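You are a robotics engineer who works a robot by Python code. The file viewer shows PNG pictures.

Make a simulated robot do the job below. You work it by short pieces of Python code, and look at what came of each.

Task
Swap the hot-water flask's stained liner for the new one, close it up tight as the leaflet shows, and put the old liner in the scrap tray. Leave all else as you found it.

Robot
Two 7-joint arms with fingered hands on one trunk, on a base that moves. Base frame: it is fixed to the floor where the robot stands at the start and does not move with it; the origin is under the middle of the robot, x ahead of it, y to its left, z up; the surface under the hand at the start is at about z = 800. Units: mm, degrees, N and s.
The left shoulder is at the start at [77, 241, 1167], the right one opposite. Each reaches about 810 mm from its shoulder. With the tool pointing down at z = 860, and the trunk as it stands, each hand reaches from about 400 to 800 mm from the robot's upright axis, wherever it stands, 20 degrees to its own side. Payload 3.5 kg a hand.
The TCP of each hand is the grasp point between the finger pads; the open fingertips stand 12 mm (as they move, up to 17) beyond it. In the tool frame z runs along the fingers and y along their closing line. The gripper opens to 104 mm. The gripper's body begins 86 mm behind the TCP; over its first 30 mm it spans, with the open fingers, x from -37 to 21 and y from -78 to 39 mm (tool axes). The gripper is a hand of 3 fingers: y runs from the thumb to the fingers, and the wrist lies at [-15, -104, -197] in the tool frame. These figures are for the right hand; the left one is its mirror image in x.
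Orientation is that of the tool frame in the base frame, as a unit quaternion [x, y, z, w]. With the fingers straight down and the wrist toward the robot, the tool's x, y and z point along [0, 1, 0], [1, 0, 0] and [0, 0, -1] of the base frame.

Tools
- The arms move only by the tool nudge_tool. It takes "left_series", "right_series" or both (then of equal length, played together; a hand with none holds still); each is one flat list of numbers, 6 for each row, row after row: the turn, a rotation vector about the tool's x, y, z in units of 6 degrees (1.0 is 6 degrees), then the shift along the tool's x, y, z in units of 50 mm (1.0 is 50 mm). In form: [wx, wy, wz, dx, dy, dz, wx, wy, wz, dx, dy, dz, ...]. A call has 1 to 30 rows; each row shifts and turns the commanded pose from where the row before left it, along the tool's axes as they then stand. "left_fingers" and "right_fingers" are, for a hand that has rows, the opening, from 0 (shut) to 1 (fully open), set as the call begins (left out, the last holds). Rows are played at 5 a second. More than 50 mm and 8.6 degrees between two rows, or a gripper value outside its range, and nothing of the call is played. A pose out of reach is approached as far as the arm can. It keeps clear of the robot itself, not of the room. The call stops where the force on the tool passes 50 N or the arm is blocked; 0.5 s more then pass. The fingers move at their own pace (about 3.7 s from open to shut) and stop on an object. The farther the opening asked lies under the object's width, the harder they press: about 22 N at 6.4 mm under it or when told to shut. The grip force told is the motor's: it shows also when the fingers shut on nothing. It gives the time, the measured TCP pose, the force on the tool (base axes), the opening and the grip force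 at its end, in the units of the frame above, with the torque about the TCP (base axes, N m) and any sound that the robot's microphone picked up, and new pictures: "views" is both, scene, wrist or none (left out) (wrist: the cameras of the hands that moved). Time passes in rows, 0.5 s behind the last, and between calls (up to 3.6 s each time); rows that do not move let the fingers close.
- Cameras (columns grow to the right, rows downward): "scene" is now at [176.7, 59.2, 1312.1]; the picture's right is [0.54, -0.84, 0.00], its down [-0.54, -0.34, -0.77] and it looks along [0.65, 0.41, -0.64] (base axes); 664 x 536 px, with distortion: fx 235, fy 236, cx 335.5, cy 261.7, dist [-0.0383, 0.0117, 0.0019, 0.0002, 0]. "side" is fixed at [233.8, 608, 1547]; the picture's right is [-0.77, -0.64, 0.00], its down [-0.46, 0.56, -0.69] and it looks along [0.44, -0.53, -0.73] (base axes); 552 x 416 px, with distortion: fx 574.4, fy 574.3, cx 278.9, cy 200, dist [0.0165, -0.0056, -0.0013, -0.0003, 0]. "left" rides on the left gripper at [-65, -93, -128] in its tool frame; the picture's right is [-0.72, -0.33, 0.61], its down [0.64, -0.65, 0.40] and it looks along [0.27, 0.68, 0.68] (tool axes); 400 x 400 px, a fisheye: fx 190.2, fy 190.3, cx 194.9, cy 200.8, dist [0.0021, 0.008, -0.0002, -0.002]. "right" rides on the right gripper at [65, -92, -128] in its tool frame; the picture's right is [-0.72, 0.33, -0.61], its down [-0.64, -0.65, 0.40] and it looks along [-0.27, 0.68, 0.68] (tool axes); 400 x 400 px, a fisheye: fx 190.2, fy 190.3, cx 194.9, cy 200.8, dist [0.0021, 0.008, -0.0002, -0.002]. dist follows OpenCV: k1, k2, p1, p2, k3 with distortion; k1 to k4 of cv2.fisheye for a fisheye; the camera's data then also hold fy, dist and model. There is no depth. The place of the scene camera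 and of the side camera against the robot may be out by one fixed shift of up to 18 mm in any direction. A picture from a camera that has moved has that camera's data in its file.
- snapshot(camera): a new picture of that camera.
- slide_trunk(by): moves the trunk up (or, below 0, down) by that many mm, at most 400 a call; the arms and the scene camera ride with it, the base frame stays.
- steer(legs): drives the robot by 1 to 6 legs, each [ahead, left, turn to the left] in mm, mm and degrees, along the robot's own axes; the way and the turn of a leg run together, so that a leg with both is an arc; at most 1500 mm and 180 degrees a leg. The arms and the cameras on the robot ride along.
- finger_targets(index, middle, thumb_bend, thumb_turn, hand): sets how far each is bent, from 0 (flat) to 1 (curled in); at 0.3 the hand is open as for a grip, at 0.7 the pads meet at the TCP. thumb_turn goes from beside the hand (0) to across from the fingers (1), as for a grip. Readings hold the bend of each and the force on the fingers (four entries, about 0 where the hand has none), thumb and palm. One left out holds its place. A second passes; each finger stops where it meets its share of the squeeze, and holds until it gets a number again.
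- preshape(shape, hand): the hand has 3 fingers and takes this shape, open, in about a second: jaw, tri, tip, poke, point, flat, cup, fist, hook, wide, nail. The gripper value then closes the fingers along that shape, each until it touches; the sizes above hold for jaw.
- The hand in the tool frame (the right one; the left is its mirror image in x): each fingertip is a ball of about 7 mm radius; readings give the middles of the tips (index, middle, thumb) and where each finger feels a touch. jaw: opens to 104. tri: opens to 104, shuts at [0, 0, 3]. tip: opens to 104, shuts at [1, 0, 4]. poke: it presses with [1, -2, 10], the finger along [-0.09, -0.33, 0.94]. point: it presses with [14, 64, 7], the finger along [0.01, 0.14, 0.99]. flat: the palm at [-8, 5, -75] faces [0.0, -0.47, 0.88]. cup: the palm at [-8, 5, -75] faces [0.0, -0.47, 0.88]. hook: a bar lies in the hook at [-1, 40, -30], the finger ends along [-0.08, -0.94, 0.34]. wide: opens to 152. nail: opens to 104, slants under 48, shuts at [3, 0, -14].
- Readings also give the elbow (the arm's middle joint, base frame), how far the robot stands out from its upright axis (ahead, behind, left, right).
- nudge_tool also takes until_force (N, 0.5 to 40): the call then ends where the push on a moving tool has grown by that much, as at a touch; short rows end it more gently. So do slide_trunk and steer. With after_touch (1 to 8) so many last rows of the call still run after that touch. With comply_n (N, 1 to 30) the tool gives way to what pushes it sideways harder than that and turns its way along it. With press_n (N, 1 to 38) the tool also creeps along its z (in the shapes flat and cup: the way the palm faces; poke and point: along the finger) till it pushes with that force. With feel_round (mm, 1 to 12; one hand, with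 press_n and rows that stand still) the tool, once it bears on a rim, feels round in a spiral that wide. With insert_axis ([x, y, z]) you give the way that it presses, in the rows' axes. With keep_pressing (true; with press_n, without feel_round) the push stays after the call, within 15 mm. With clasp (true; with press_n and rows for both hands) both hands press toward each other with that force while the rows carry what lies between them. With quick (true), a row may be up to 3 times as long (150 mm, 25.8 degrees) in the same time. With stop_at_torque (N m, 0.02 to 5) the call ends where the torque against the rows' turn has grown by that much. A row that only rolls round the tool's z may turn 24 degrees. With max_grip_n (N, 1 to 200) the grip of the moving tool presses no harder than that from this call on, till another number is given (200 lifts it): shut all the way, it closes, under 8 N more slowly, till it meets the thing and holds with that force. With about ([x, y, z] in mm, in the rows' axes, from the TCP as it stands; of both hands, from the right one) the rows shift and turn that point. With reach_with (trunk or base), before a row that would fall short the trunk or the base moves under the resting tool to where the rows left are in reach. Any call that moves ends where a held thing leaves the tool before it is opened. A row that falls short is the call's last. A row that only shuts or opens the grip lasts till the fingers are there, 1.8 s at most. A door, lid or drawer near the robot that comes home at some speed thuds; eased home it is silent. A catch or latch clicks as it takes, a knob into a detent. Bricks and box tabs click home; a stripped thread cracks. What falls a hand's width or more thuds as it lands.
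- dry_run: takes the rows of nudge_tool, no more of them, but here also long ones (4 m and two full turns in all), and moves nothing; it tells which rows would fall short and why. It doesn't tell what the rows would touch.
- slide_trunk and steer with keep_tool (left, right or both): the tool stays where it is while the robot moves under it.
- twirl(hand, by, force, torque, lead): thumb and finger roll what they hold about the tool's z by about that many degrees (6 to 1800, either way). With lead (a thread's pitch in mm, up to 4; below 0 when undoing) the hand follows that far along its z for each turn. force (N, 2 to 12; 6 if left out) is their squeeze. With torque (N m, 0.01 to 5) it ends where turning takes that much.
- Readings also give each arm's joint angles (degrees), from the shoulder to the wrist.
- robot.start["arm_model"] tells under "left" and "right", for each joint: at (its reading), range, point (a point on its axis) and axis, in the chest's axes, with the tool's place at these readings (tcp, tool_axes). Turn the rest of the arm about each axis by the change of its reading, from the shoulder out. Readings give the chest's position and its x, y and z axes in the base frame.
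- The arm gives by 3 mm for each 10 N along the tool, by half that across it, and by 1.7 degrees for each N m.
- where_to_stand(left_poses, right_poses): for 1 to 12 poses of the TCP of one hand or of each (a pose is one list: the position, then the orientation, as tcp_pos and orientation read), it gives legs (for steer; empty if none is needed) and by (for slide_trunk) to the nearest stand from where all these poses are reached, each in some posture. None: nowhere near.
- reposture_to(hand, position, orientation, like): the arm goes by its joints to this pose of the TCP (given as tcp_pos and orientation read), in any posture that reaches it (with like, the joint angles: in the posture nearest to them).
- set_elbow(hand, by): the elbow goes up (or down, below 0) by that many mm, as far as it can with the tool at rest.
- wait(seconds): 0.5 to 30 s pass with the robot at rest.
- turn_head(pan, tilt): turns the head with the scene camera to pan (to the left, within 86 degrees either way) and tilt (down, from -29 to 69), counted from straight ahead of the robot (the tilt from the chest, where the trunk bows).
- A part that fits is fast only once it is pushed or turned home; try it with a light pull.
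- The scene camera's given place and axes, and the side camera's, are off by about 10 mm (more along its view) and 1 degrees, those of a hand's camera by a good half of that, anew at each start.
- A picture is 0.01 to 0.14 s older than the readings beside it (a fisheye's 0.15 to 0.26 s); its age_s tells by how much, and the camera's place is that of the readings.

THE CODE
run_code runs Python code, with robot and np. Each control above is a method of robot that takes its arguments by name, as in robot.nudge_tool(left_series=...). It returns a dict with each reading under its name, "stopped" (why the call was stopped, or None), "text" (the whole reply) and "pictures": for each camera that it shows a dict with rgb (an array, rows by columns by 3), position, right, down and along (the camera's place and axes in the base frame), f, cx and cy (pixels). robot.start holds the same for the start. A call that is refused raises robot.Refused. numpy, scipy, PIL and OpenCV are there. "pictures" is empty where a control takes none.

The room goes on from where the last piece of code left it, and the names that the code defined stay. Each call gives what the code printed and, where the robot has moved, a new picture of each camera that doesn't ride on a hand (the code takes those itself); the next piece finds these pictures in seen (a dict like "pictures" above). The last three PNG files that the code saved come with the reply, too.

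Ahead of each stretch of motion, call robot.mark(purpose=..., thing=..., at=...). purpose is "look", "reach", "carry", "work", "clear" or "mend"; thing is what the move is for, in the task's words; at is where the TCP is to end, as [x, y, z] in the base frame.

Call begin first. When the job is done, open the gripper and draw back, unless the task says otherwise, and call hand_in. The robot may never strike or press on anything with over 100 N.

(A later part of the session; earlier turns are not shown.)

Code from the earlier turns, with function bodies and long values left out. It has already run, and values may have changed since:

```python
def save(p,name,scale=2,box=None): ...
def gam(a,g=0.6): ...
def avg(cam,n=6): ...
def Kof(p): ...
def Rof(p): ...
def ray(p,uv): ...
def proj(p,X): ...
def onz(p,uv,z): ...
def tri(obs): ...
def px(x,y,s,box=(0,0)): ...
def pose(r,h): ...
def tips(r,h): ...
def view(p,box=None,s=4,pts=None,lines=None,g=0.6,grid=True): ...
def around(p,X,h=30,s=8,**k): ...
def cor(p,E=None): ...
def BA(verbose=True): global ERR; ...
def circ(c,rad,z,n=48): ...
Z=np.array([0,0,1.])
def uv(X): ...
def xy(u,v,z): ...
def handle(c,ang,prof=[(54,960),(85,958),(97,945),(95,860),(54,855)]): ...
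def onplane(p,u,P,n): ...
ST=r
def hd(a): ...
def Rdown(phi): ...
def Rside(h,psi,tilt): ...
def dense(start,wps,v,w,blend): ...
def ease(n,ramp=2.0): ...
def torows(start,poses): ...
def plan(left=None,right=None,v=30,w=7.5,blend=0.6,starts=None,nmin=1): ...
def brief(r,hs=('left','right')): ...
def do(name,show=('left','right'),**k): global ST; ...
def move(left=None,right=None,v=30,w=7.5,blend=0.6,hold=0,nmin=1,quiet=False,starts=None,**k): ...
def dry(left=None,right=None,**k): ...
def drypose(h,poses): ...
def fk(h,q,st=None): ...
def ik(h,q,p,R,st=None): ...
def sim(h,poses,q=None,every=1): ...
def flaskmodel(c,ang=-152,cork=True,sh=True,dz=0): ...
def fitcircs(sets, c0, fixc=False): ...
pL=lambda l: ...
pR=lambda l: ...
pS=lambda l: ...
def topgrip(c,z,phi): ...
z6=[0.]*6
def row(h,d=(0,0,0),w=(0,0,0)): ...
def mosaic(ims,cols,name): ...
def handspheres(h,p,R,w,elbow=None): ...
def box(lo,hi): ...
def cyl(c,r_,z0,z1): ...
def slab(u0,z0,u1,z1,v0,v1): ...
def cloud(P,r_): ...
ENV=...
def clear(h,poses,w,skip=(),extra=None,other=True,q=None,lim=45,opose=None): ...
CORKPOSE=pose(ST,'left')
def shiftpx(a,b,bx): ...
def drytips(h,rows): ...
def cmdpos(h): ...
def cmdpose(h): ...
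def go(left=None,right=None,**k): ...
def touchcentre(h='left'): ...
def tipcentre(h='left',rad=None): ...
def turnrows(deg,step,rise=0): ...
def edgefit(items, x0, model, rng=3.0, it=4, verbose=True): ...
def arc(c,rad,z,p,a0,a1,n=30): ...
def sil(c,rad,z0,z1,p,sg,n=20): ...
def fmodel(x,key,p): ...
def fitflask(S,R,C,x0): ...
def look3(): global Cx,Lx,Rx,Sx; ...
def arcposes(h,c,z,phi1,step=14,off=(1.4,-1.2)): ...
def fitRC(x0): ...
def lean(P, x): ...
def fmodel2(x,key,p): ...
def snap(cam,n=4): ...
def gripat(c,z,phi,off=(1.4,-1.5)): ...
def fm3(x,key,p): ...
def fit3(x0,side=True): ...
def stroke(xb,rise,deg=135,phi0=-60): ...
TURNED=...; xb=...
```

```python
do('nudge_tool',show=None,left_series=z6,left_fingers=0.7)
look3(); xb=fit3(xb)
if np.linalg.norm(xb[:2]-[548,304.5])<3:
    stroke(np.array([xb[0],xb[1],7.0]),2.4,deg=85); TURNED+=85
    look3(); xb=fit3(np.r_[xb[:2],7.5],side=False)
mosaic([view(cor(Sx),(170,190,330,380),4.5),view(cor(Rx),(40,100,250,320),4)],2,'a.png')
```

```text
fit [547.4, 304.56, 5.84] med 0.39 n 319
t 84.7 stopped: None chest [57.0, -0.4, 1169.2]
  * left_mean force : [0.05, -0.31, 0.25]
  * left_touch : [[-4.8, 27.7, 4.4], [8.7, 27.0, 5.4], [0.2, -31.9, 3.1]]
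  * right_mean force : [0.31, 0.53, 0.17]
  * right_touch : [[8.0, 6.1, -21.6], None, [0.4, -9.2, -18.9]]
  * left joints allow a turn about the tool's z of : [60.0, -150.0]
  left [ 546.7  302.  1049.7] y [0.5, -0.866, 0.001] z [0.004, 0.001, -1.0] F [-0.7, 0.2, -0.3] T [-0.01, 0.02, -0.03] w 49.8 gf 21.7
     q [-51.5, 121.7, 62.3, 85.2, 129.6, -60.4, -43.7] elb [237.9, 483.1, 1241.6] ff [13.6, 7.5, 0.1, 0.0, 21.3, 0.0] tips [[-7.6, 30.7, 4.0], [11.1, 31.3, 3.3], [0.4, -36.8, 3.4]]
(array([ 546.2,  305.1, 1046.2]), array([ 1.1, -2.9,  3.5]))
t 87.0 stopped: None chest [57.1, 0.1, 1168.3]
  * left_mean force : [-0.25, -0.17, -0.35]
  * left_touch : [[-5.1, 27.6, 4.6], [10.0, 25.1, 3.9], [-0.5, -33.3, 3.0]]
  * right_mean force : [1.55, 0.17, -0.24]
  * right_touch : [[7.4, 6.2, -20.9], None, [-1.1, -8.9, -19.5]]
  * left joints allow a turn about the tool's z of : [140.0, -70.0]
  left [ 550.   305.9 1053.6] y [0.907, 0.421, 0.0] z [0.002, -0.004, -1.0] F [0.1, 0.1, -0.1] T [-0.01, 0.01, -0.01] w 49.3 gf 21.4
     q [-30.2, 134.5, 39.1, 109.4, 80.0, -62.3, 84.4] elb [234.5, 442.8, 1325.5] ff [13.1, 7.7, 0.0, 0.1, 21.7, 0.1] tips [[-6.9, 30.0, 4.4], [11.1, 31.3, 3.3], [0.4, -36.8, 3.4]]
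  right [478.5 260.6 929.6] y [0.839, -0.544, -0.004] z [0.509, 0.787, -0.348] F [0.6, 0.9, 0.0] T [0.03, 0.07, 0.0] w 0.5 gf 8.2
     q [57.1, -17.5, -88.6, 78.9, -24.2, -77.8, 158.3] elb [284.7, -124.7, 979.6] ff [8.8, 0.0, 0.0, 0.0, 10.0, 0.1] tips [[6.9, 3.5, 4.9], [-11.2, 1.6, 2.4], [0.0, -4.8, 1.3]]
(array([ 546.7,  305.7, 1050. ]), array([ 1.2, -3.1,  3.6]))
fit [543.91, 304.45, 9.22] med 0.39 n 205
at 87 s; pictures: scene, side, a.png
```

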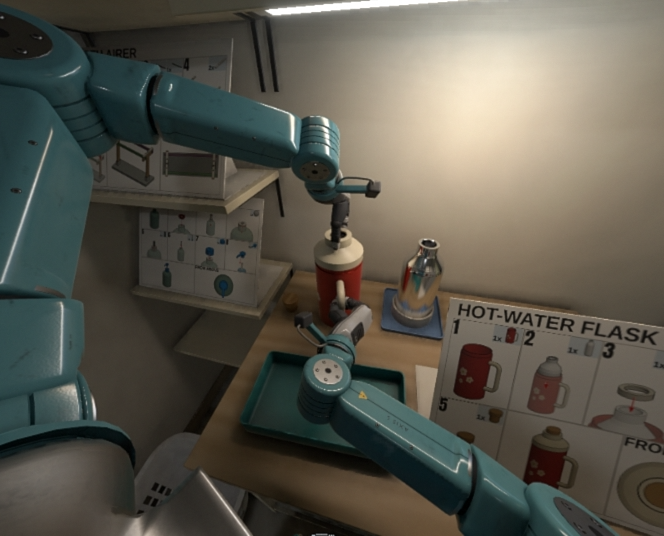

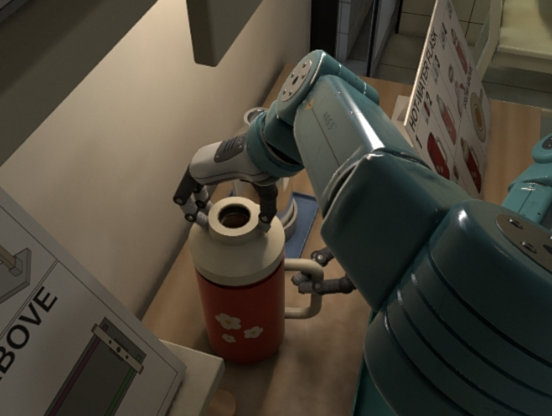

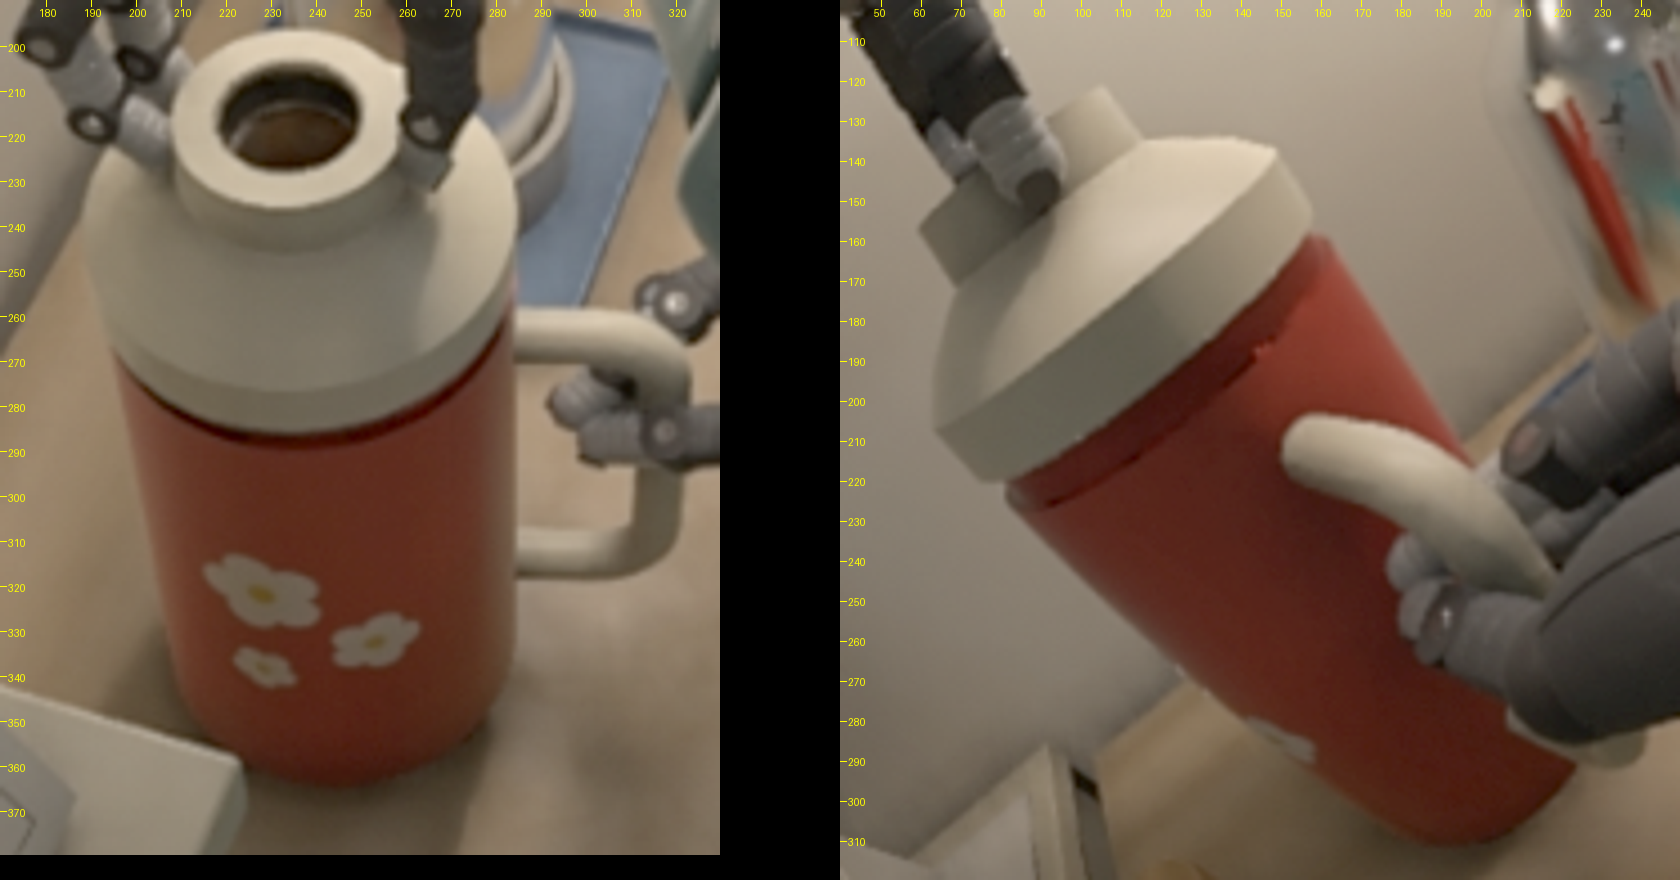

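```python
SHFREE=(cmdpose('left'),tipcentre(),TURNED); print(SHFREE[0][0])
robot.mark(purpose="carry",thing="flask's shoulder",at=[550,306,1112])
do('nudge_tool',left_series=row('left',(0,0,5))*12,until_force=4)
look3()
mosaic([view(cor(Sx),(170,140,330,330),4.5),view(cor(Rx),(10,60,220,280),4)],2,'a.png')
```

```text
[ 549.9  305.3 1052.4]
t 89.8 stopped: None chest [57.1, 0.1, 1168.3]
  * left_touch : [[-4.1, 27.1, 3.8], [10.1, 26.5, 3.7], [1.4, -32.9, 2.8]]
  * right_touch : [[8.1, 6.0, -21.2], None, [0.5, -8.5, -19.0]]
  * left joints allow a turn about the tool's z of : [130.0, -60.0]
  left [ 550.6  305.8 1112. ] y [0.908, 0.419, 0.0] z [0.002, -0.004, -1.0] F [-0.4, 0.4, -0.9] T [0.01, 0.0, -0.01] w 49.3 gf 22.3
     q [-24.8, 135.5, 41.9, 104.9, 88.5, -66.9, 76.3] elb [222.1, 439.2, 1343.4] ff [14.3, 8.1, 0.0, 0.0, 21.2, 0.1] tips [[-6.5, 30.0, 4.1], [9.8, 31.3, 4.1], [0.1, -37.4, 3.2]]
  right [478.5 260.5 929.6] y [0.839, -0.544, -0.004] z [0.509, 0.787, -0.348] F [0.9, 0.8, -0.3] T [0.01, 0.08, 0.02] w 0.5 gf 9.1
     q [57.1, -17.5, -88.6, 78.9, -24.3, -77.8, 158.3] elb [284.7, -124.7, 979.6] ff [8.5, 0.1, 0.0, 0.0, 10.1, 0.0] tips [[6.9, 3.5, 4.9], [-11.2, 1.6, 2.4], [0.0, -4.8, 1.3]]
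at 90 s; pictures: scene, side, a.png
```

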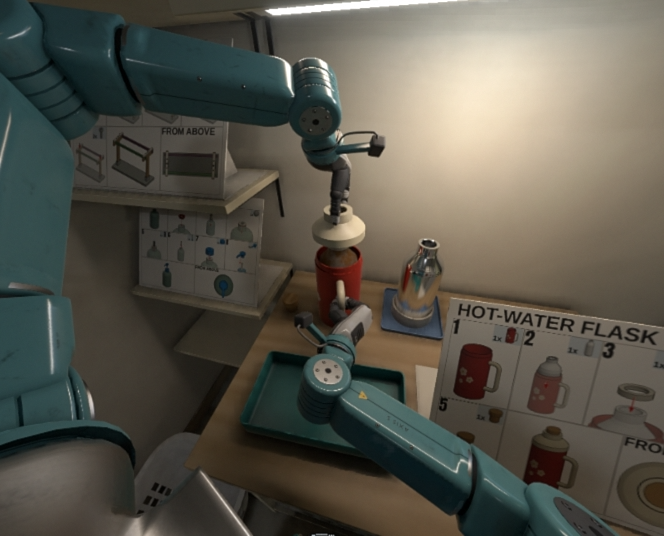

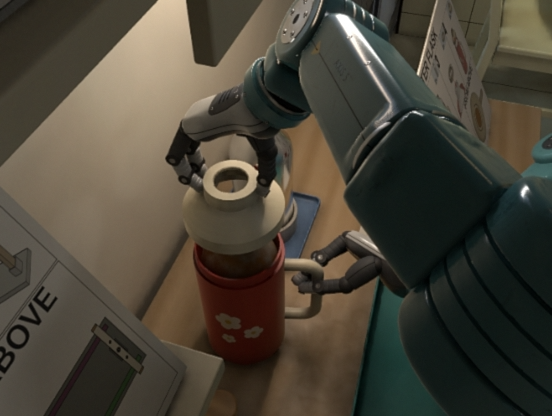

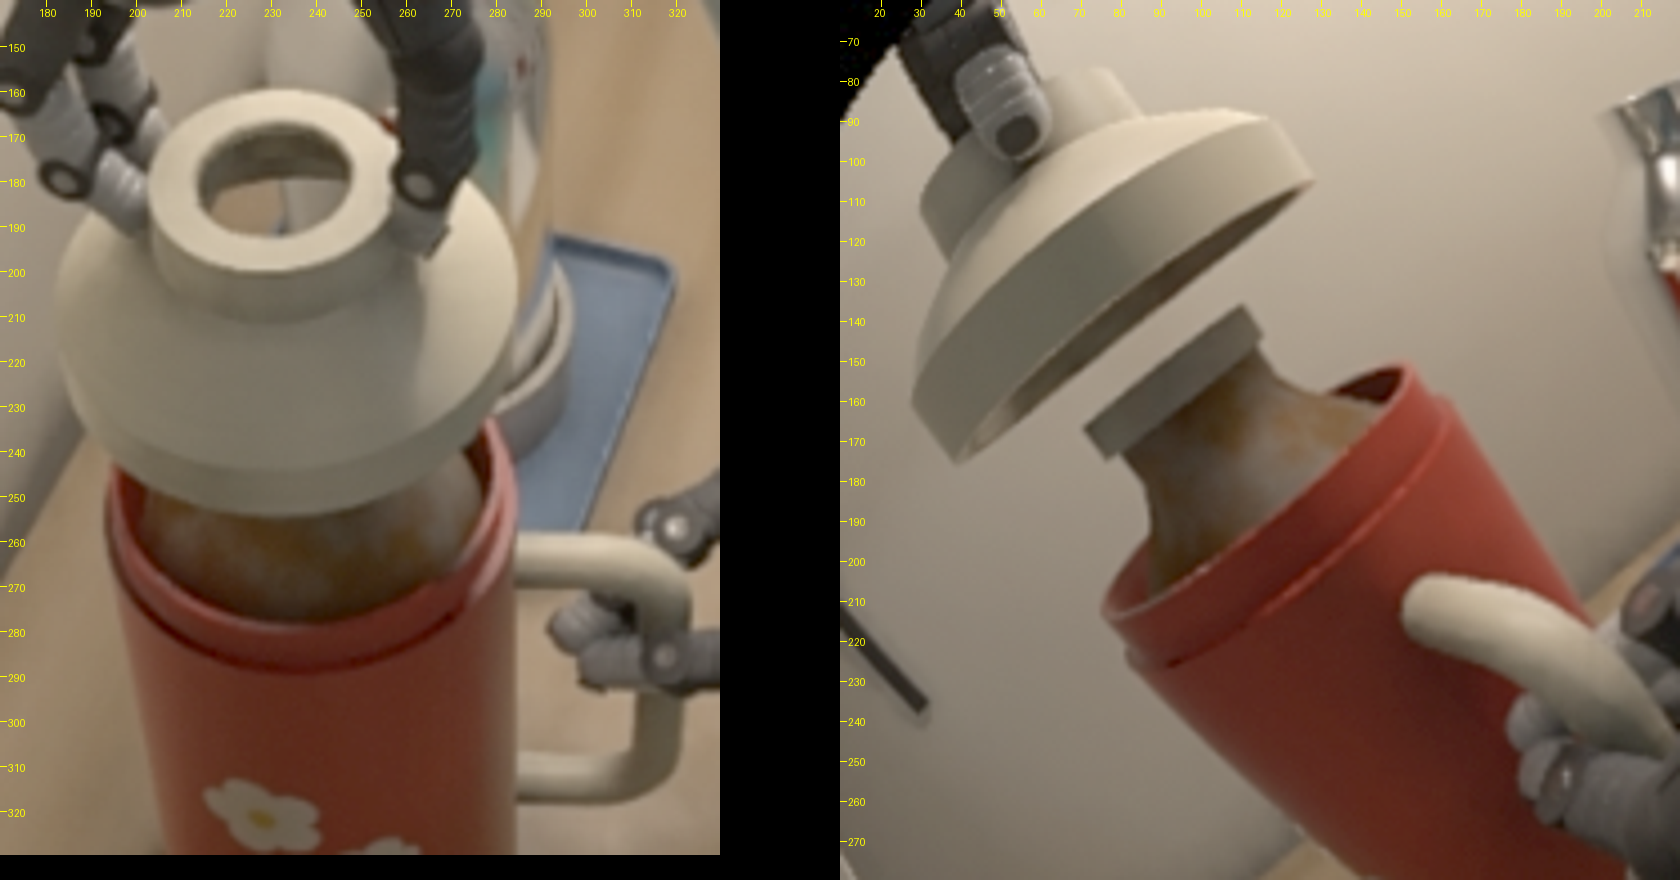

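```python
def setflask(c,ha,top=1045):
    ENV['flask']=cyl(c,56,804,1008); ENV['flasktop']=cyl(c,28,1000,top)
    ENV['handle']=cloud(handle(c,ha,[(54,968),(79,970),(92,965),(99,947),(99,860),(54,853)]),8)
Fn=np.array([547.2,305.0]); setflask(Fn,-146)
Rk=CORKPOSE[1]; CK=CORKPOSE[0]+Rk@np.array([0.6,-3,0]); ENV['cork']=cyl(CK,23,802,846); print(CK,uv(CK),onz(cor(Cx),(290.5,298),845))
rimS=[((1.2+52*np.cos(t),-3+52*np.sin(t),45),7) for t in np.linspace(0,2*np.pi,16,endpoint=False)]
SH=xy(514,198,802)
wp=[gripat(xy(512,196,0),1108,15,(1,-3.2)),gripat(SH,866,12,(1,-3.2))]
s,PS=plan(left=wp,v=25); clear('left',PS['left'],52,extra=rimS); dry(left=wp)
S_=handspheres('left',*pose(ST,'left'),52)
mosaic([view(cor(Cx),(220,40,420,380),3,pts=[s[1] for s in S_],lines=[circ(SH,58,802),circ(CK,22.5,845)]),view(cor(Rx),s=2.2,lines=[circ(SH,58,802),circ(CK,22.5,845)])],2,'a.png')
```

```text
[482.5 425.  842.9] [605.9 215.4 842.9] [482.5 425.4 845. ]
left 19 poses; held/table 10@18, held/cork 11@18, held/flasktop 13@3, cam/o_cam 16@15, held/tray 17@16, tip/cork 29@18, wrist/valance 33@0, held/shelfLow 37@18, finger/cork 39@18, thumbtip/tray 41@18, held/flask 45@9 | q [-11.  72.   5. 135.  36. -69.  58.] elbow uv [ 264.  464. 1071.]
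16 rows: every row is in reach
left fingertips at the last pose, as now bent (base frame): [[436.0, 375.0, 863.0], [434.0, 391.0, 863.0], [368.0, 366.0, 864.0]]
at 90 s; pictures: scene, side, a.png
```

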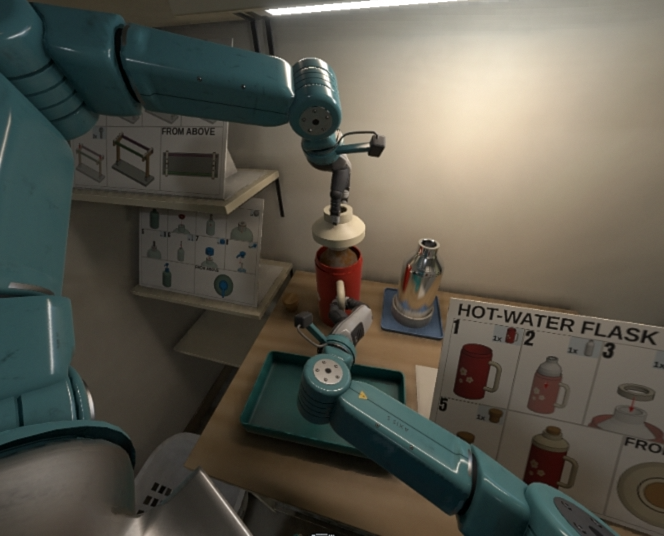

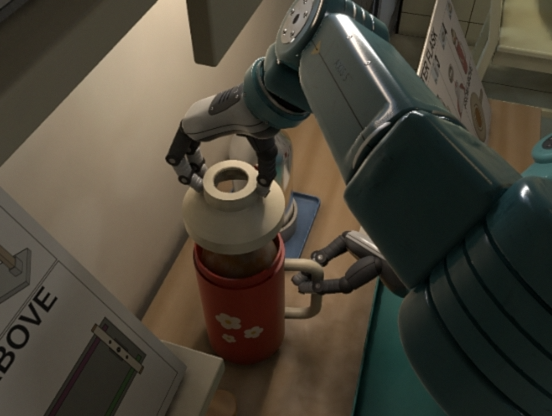

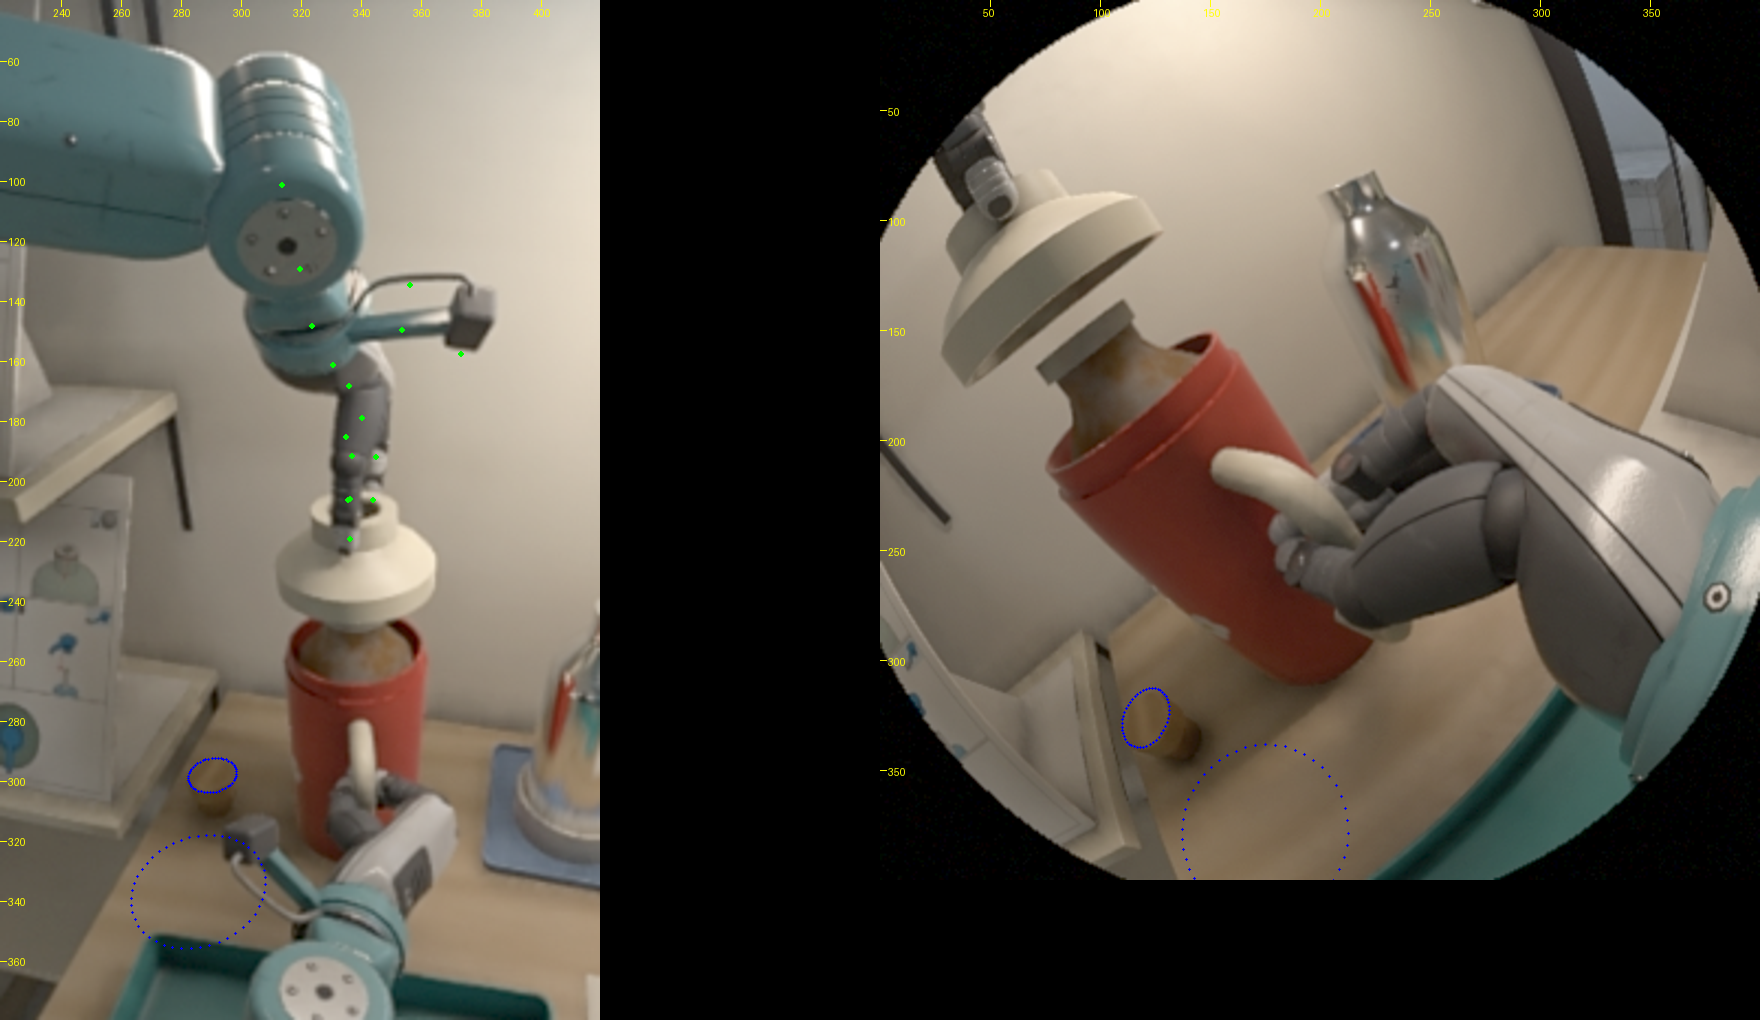

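```python
def handspheres(h,p,R,w,elbow=None):
    m=-1 if h=='left' else 1; g=w/2
    S=[('tip',(6,g+7,4),8),('tip',(-11,g+7,4),8),('thumbtip',(0,-g-7,3),9),('finger',(6,g*0.85+24,-24),10),('finger',(-12,g*0.85+24,-24),10),('knuckle',(-4,g*0.4+35,-52),19),('palm',(-8,15,-82),27),('palm',(-10,-25,-105),33),('thumb',(0,-g*0.8-20,-28),12),('thumb',(0,-g*0.3-34,-68),20),('ring',(-15,-55,-132),35),('neck',(-15,-78,-162),30),('wrist',(-15,-104,-197),53),('cam',(69,-102,-138),18),('cam',(30,-80,-138),12),('cam',(42,-95,-158),10)]
    out=[(n,p+R@np.array([m*c[0],c[1],c[2]]),r_) for n,c,r_ in S]
    if elbow is not None:
        wr=out[12][1]; out+=[('forearm',wr+(elbow-wr)*t,45) for t in (.2,.4,.6,.8)]+[('elbow',elbow,62)]
    return out
SH=xy(511,199,802)
wp=[gripat(xy(511,199,0),1112,5,(1,-3.2)),gripat(SH,862,-4,(1,-3.2))]
s,PS=plan(left=wp,v=25); clear('left',PS['left'],52,extra=rimS); dry(left=wp)
robot.mark(purpose="carry",thing="flask's shoulder",at=(wp[-1][0]-8*Z).tolist())
go(left=wp,v=26)
do('nudge_tool',show=('left',),left_series=row('left',(0,0,-2.5))*7,until_force=2.5)
SHPOSE=cmdpose('left'); SHC=tipcentre(); print(SHPOSE[0],SHC)
look3()
mosaic([view(cor(Sx),(170,170,330,330),5.5),view(cor(Rx),(50,110,210,270),5.5),view(cor(Lx),s=2.2),view(cor(Rx),s=2.2)],2,'a.png')
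```

```text
left 19 poses; held/table 6@18, held/tray 14@16, held/flasktop 15@3, held/cork 15@18, tip/cork 33@18, held/shelfLow 36@18, wrist/valance 38@0, thumbtip/tray 40@18, finger/cork 40@18, knuckle/flask 45@18 | q [-14.  61.  16. 131.  47. -66.  27.] elbow uv [ 231.  454. 1025.]
16 rows: every row is in reach
left fingertips at the last pose, as now bent (base frame): [[432.0, 365.0, 859.0], [434.0, 381.0, 859.0], [364.0, 376.0, 860.0]]
t 93.9 stopped: None chest [57.1, 0.1, 1168.5]
  * left_touch : [[-4.7, 26.5, 4.2], [10.3, 25.9, 3.5], [-0.2, -33.7, 2.2]]
  * right_touch : [[7.5, 5.8, -20.8], None, [0.3, -8.8, -19.3]]
  * left joints allow a turn about the tool's z of : [210.0, -60.0]
  left [403.9 373.2 863.1] y [0.998, -0.066, -0.006] z [-0.006, 0.0, -1.0] F [-0.3, -0.4, -0.7] T [-0.03, 0.01, -0.03] w 48.0 gf 21.9
     q [-15.4, 64.3, 14.6, 131.2, 47.0, -64.0, 30.3] elb [50.4, 512.3, 1042.5] ff [13.5, 7.6, 0.0, 0.0, 21.3, 0.1] tips [[-6.5, 30.0, 4.1], [10.7, 30.5, 3.6], [0.1, -37.4, 3.2]]
t 95.7 stopped: stopped in row 6 (left hand): the force on the tool changed by as much as was asked; the commanded pose now lies on the row's line, as far along as the tool got chest [57.0, -0.0, 1168.5]
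  * left_touch : [[-5.2, 25.9, 4.4], [10.5, 26.1, 4.0], [1.2, -33.0, 2.7]]
  * right_touch : [[8.6, 6.2, -20.0], None, [-0.6, -8.3, -18.0]]
  * left joints allow a turn about the tool's z of : [210.0, -60.0]
  * stopped in row 6 (left hand) : the force on the tool changed by as much as was asked; the commanded pose now lies on the row's line, as far along as the tool got
  left [404.  372.6 852. ] y [0.998, -0.066, 0.003] z [0.003, 0.003, -1.0] F [0.6, 0.1, 0.7] T [0.02, -0.02, 0.0] w 48.0 gf 22.1
     q [-15.8, 63.2, 13.4, 130.5, 45.1, -62.5, 29.8] elb [48.5, 513.9, 1036.1] ff [13.4, 7.9, 0.0, 0.0, 21.4, 0.1] tips [[-6.5, 30.0, 4.1], [11.3, 30.0, 4.3], [0.1, -37.4, 3.2]]
[403.9 373.3 852.3] (array([400.4, 374.1, 848.3]), array([ 1.3, -3.7,  3.7]))
at 96 s; pictures: scene, side, a.png
```

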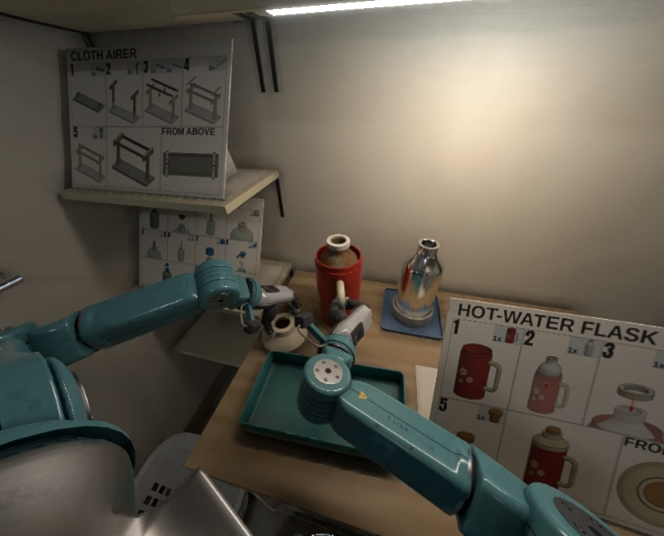

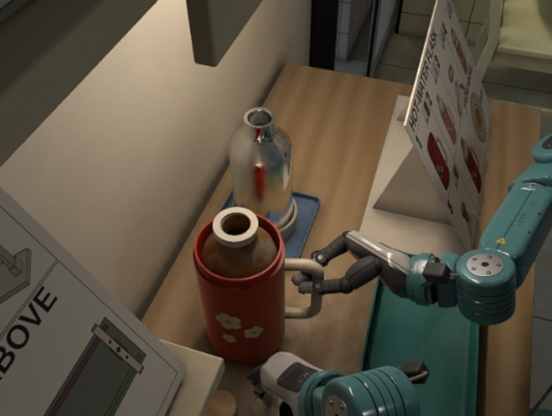

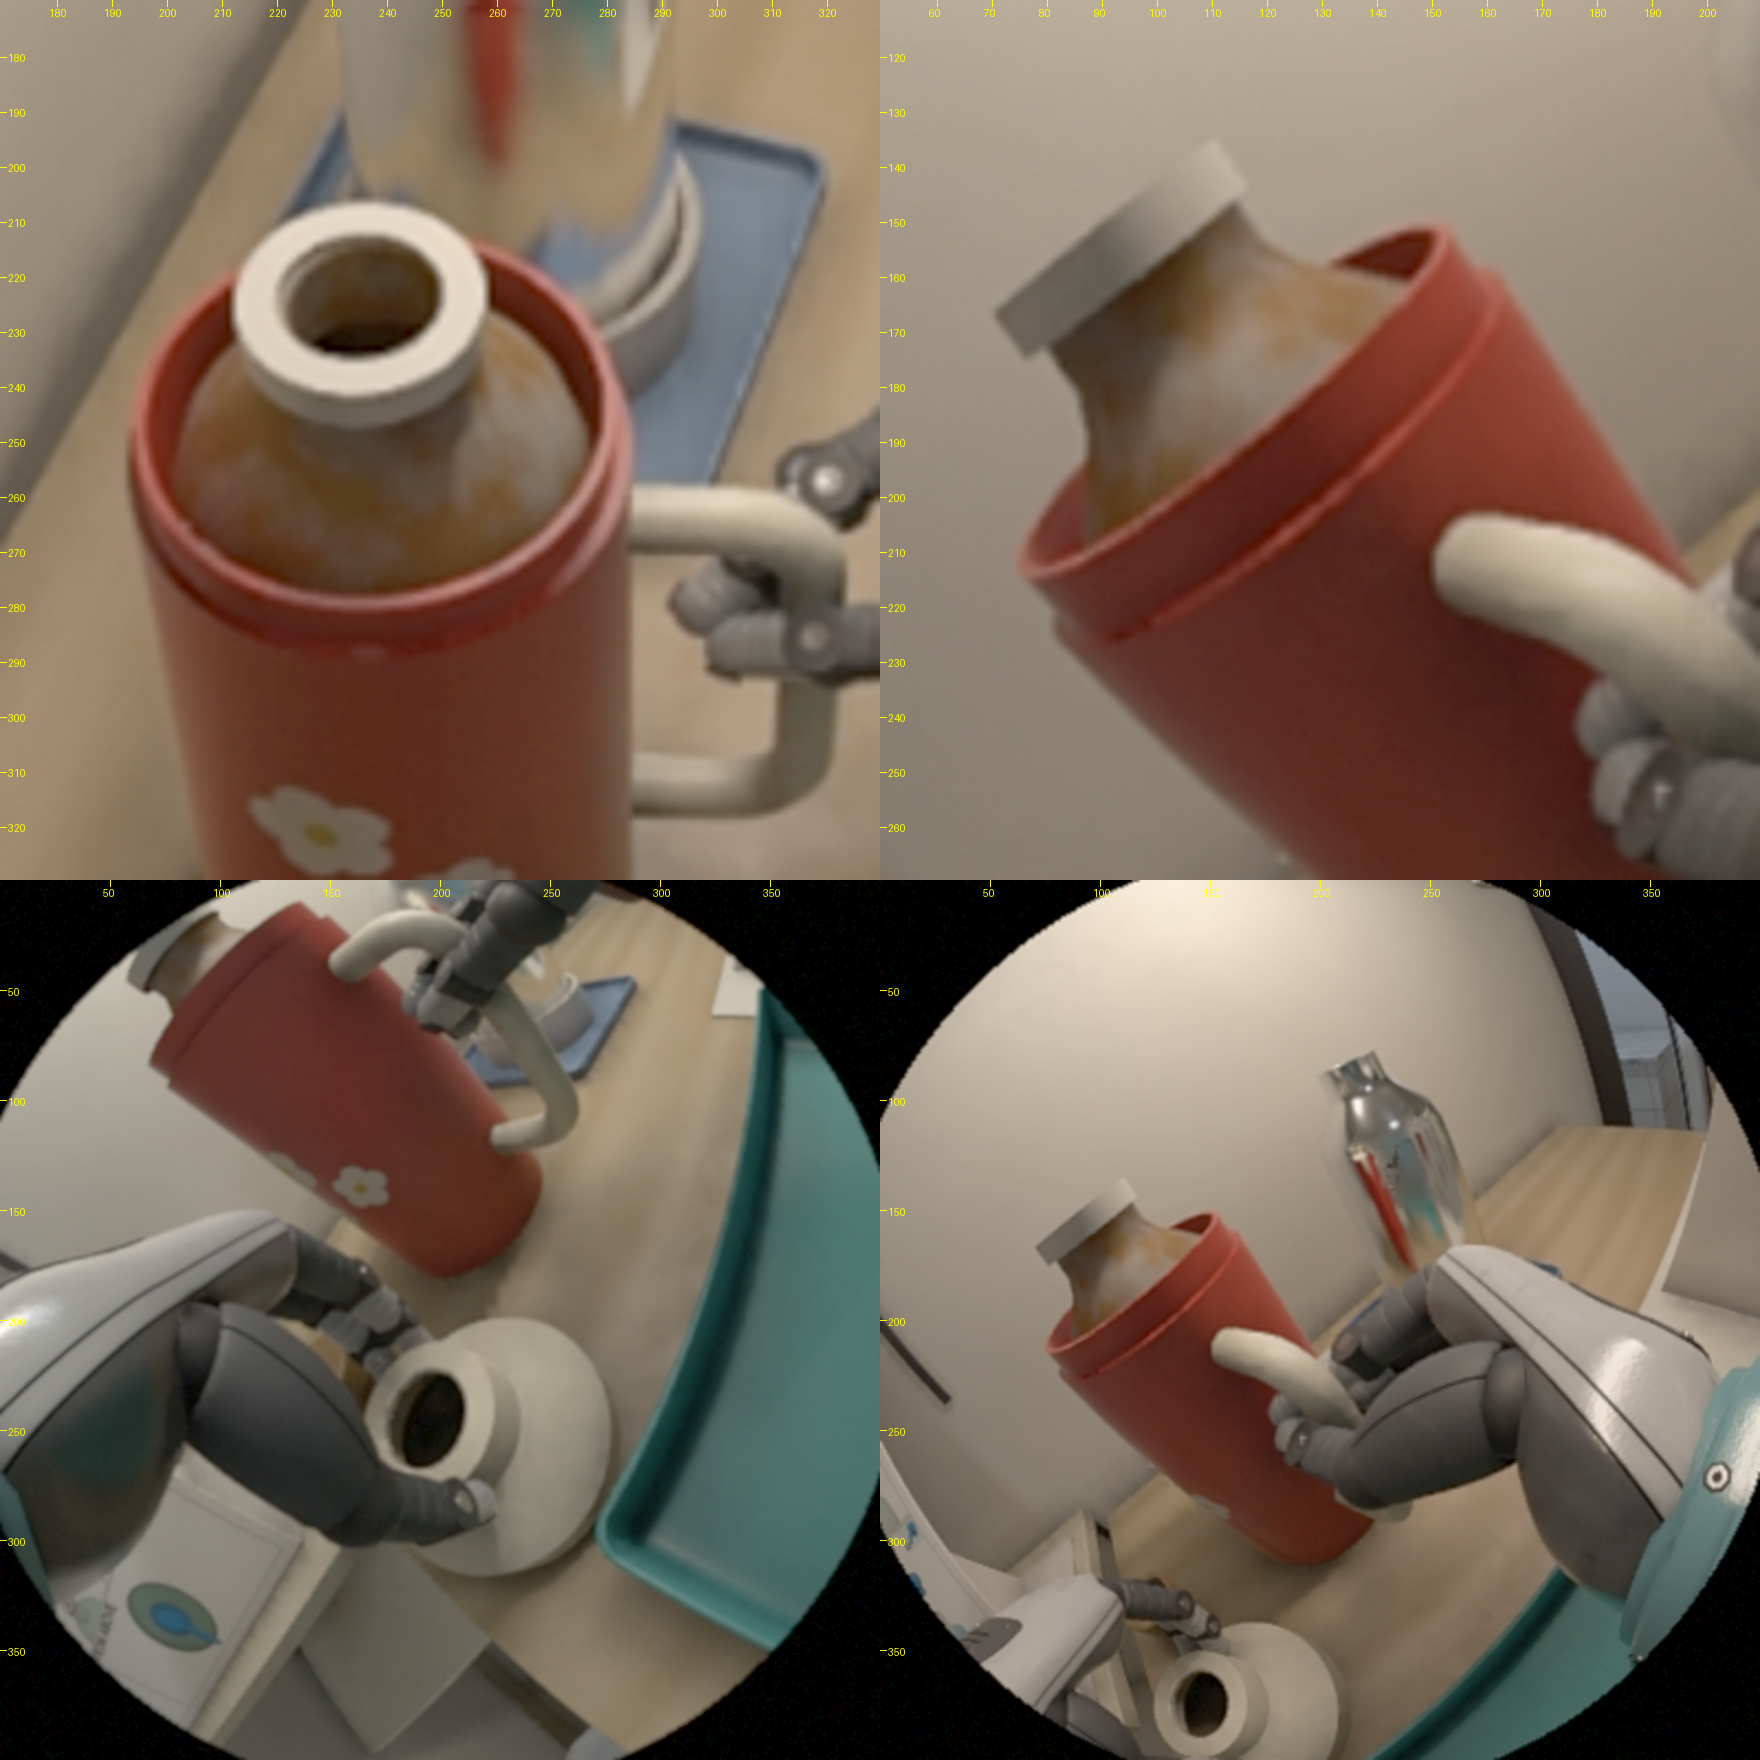

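```python
So,Ro,Co,Lo=Sx,Rx,Cx,Lx
pS=lambda l:[px(x,y,5.5,(170,170)) for x,y in l]; pR=lambda l:[px(x-880,y,5.5,(50,110)) for x,y in l]
x=fitcircs([((26.5,1043),[(So,pS([(233,300),(362,200),(490,295),(360,397),(272,370),(450,368),(270,232),(452,228)])),(Ro,pR([(993,314),(1217,139)]))]),
((26.5,1033),[(So,pS([(360,428)])),(Ro,pR([(1026,359),(1249,184)]))]),
((17,1043),[(So,pS([(277,297),(444,295),(362,234),(360,360)]))])],Fn)
x2=fitcircs([((54,1008),[(So,pS([(133,430),(618,425),(370,610),(200,552),(540,558),(190,305),(560,290)])),(Ro,pR([(1017,565),(1447,225)]))]),
((51,1008),[(So,pS([(147,425),(605,410),(370,594)]))]),
((56.5,991),[(So,pS([(370,661)])),(Ro,pR([(1054,628),(1504,278)]))])],Fn)
def omodel(x,key,p):
    c=x[:2]; d=x[2:4]
    return {'rt':lambda:arc(d,x[4],x[5],p,-175,175,50),'rtn':lambda:arc(d,x[4],x[5],p,-70,70),'rb':lambda:arc(d,x[4],x[6],p,-70,70),'rl':lambda:sil(d,x[4],x[6]+2,x[5]-2,p,-1,6),'rr':lambda:sil(d,x[4],x[6]+2,x[5]-2,p,1,6),
     'l':lambda:sil(c,x[7],830,980,p,-1,30),'r':lambda:sil(c,x[7],900,980,p,1,20),'in':lambda:arc(c,x[8],x[9],p,-130,130,50),'out':lambda:arc(c,x[10],x[9],p,95,150,15),'out2':lambda:arc(c,x[10],x[9],p,-150,-95,15),'inn':lambda:arc(c,x[8],x[9],p,-50,50,20)}[key]()
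it=[(So,k) for k in('rt','rb','l','r','in','out','out2')]+[(Ro,k) for k in('rtn','rb','rl','rr','l','r','inn')]+[(Co,k) for k in('rt','l','r')]+[(Lo,k) for k in('l',)]
xo=edgefit(it,[*x2[:2],*x[:2],x[2],x[3],x[5],56,51,1008,54],omodel,rng=2.2)
mosaic([view(cor(p),b,5.5,lines=[omodel(xo,k,p) for q,k in it if q is p]) for p,b in[(So,(170,170,330,330)),(Ro,(50,110,210,270))]],2,'a.png')
```

```text
centre [547.7 304.7] r,z [[27.4, 1042.1], [27.7, 1031.7], [17.7, 1042.3]] rms 0.18
centre [546.4 304.4] r,z [[53.5, 1004.3], [50.5, 1005.7], [56.7, 989.8]] rms 0.25
fit [546.0, 305.03, 547.76, 305.19, 26.69, 1042.38, 1031.24, 55.99, 50.31, 1005.64, 53.57] med 0.2 n 396
at 96 s; pictures: a.png
```

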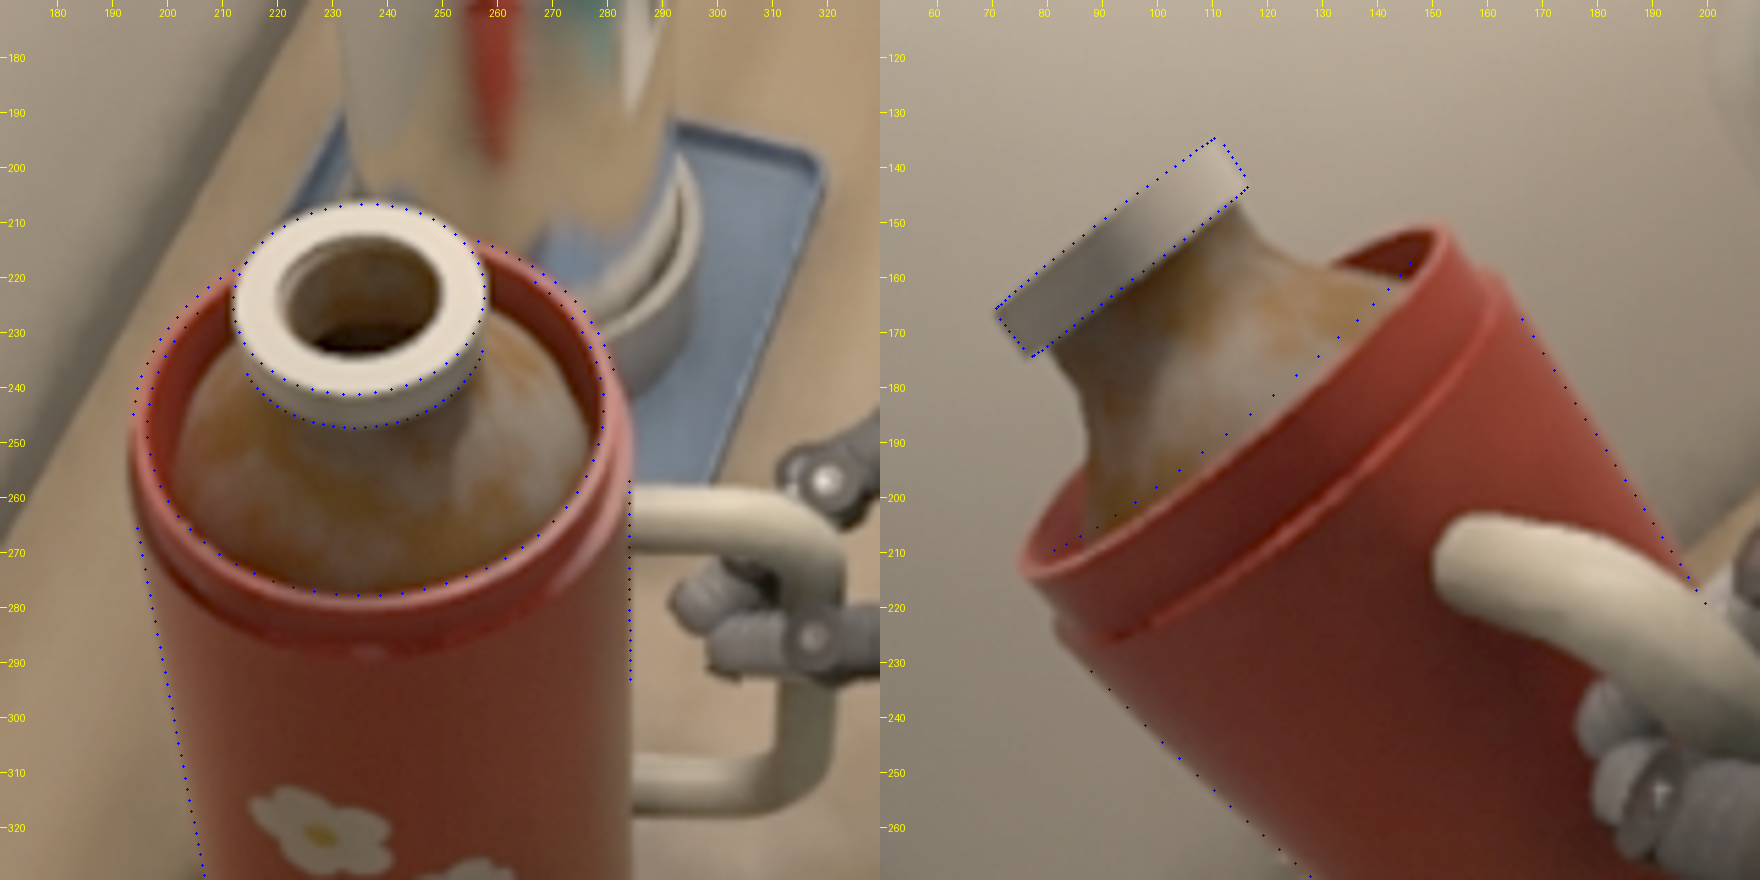

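```python
Fn=np.array([546.2,304.8]); setflask(Fn,-146,1043); RG=np.array([547.7,305.0])
SHc=SHPOSE[0]+SHPOSE[1]@np.array([1.5,-3.4,0]); ENV['shoulder']=cyl(SHc,58,801,821); ENV['collar']=cyl(SHc,32,801,858)
robot.mark(purpose="clear",thing="flask's shoulder",at=SHPOSE[0].tolist())
do('nudge_tool',show=None,left_series=z6,left_fingers=0.72)
g=gripat(RG,1040.3,5,(1.4,-2.5))
wp=[(SHPOSE[0]+150*Z,Rdown(-4)),(xy(545,160,1080),Rdown(0)),(g[0]+40*Z,g[1]),g]
s,PS=plan(left=wp,v=27); clear('left',PS['left'],74); dry(left=wp)
robot.mark(purpose="reach",thing="seal ring",at=g[0].tolist())
go(left=wp,v=27)
look3()
mosaic([view(cor(Lx),(140,170,320,330),5),view(cor(Rx),(30,90,210,250),5)],2,'a.png')
```

```text
left 17 poses; thumbtip/collar 0@0, thumbtip/flasktop 3@16, tip/collar 7@0, tip/flasktop 12@15, thumb/flasktop 19@16, tip/flask 20@16, thumbtip/flask 20@16, thumb/collar 21@0, thumbtip/shoulder 27@0, tip/shoulder 27@0, tip/cork 27@0, finger/collar 27@0, finger/flasktop 28@16, thumbtip/tray 31@0, finger/cork 36@0, knuckle/flasktop 37@16, knuckle/collar 38@0, finger/flask 39@5, knuckle/flask 40@4, thumbtip/table 44@0, tip/table 44@0, thumb/tray 44@0 | q [-29. 130.  35. 110.  82. -49.  62.] elbow uv [ 378.  346. 1313.]
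16 rows: every row is in reach
left fingertips at the last pose, as now bent (base frame): [[596.0, 302.0, 1036.0], [594.0, 319.0, 1036.0], [506.0, 301.0, 1037.0]]
t 101.0 stopped: None chest [57.0, -0.0, 1168.7]
  * right_touch : [[7.5, 5.7, -20.8], None, [-0.2, -10.0, -19.0]]
  * left joints allow a turn about the tool's z of : [120.0, -90.0]
  left [ 550.1  304.5 1040.1] y [0.996, 0.086, 0.004] z [0.004, -0.001, -1.0] F [-0.1, 0.6, -0.3] T [0.01, -0.01, 0.01] w 73.4 gf 0.1
     q [-29.6, 129.3, 36.2, 109.6, 81.8, -49.3, 62.1] elb [222.2, 464.3, 1309.7] ff [0.0, 0.1, 0.0, 0.1, 0.0, 0.0] tips [[-5.9, 44.7, 3.4], [10.5, 44.1, 3.5], [0.1, -45.2, 3.4]]
at 101 s; pictures: scene, side, a.png
```

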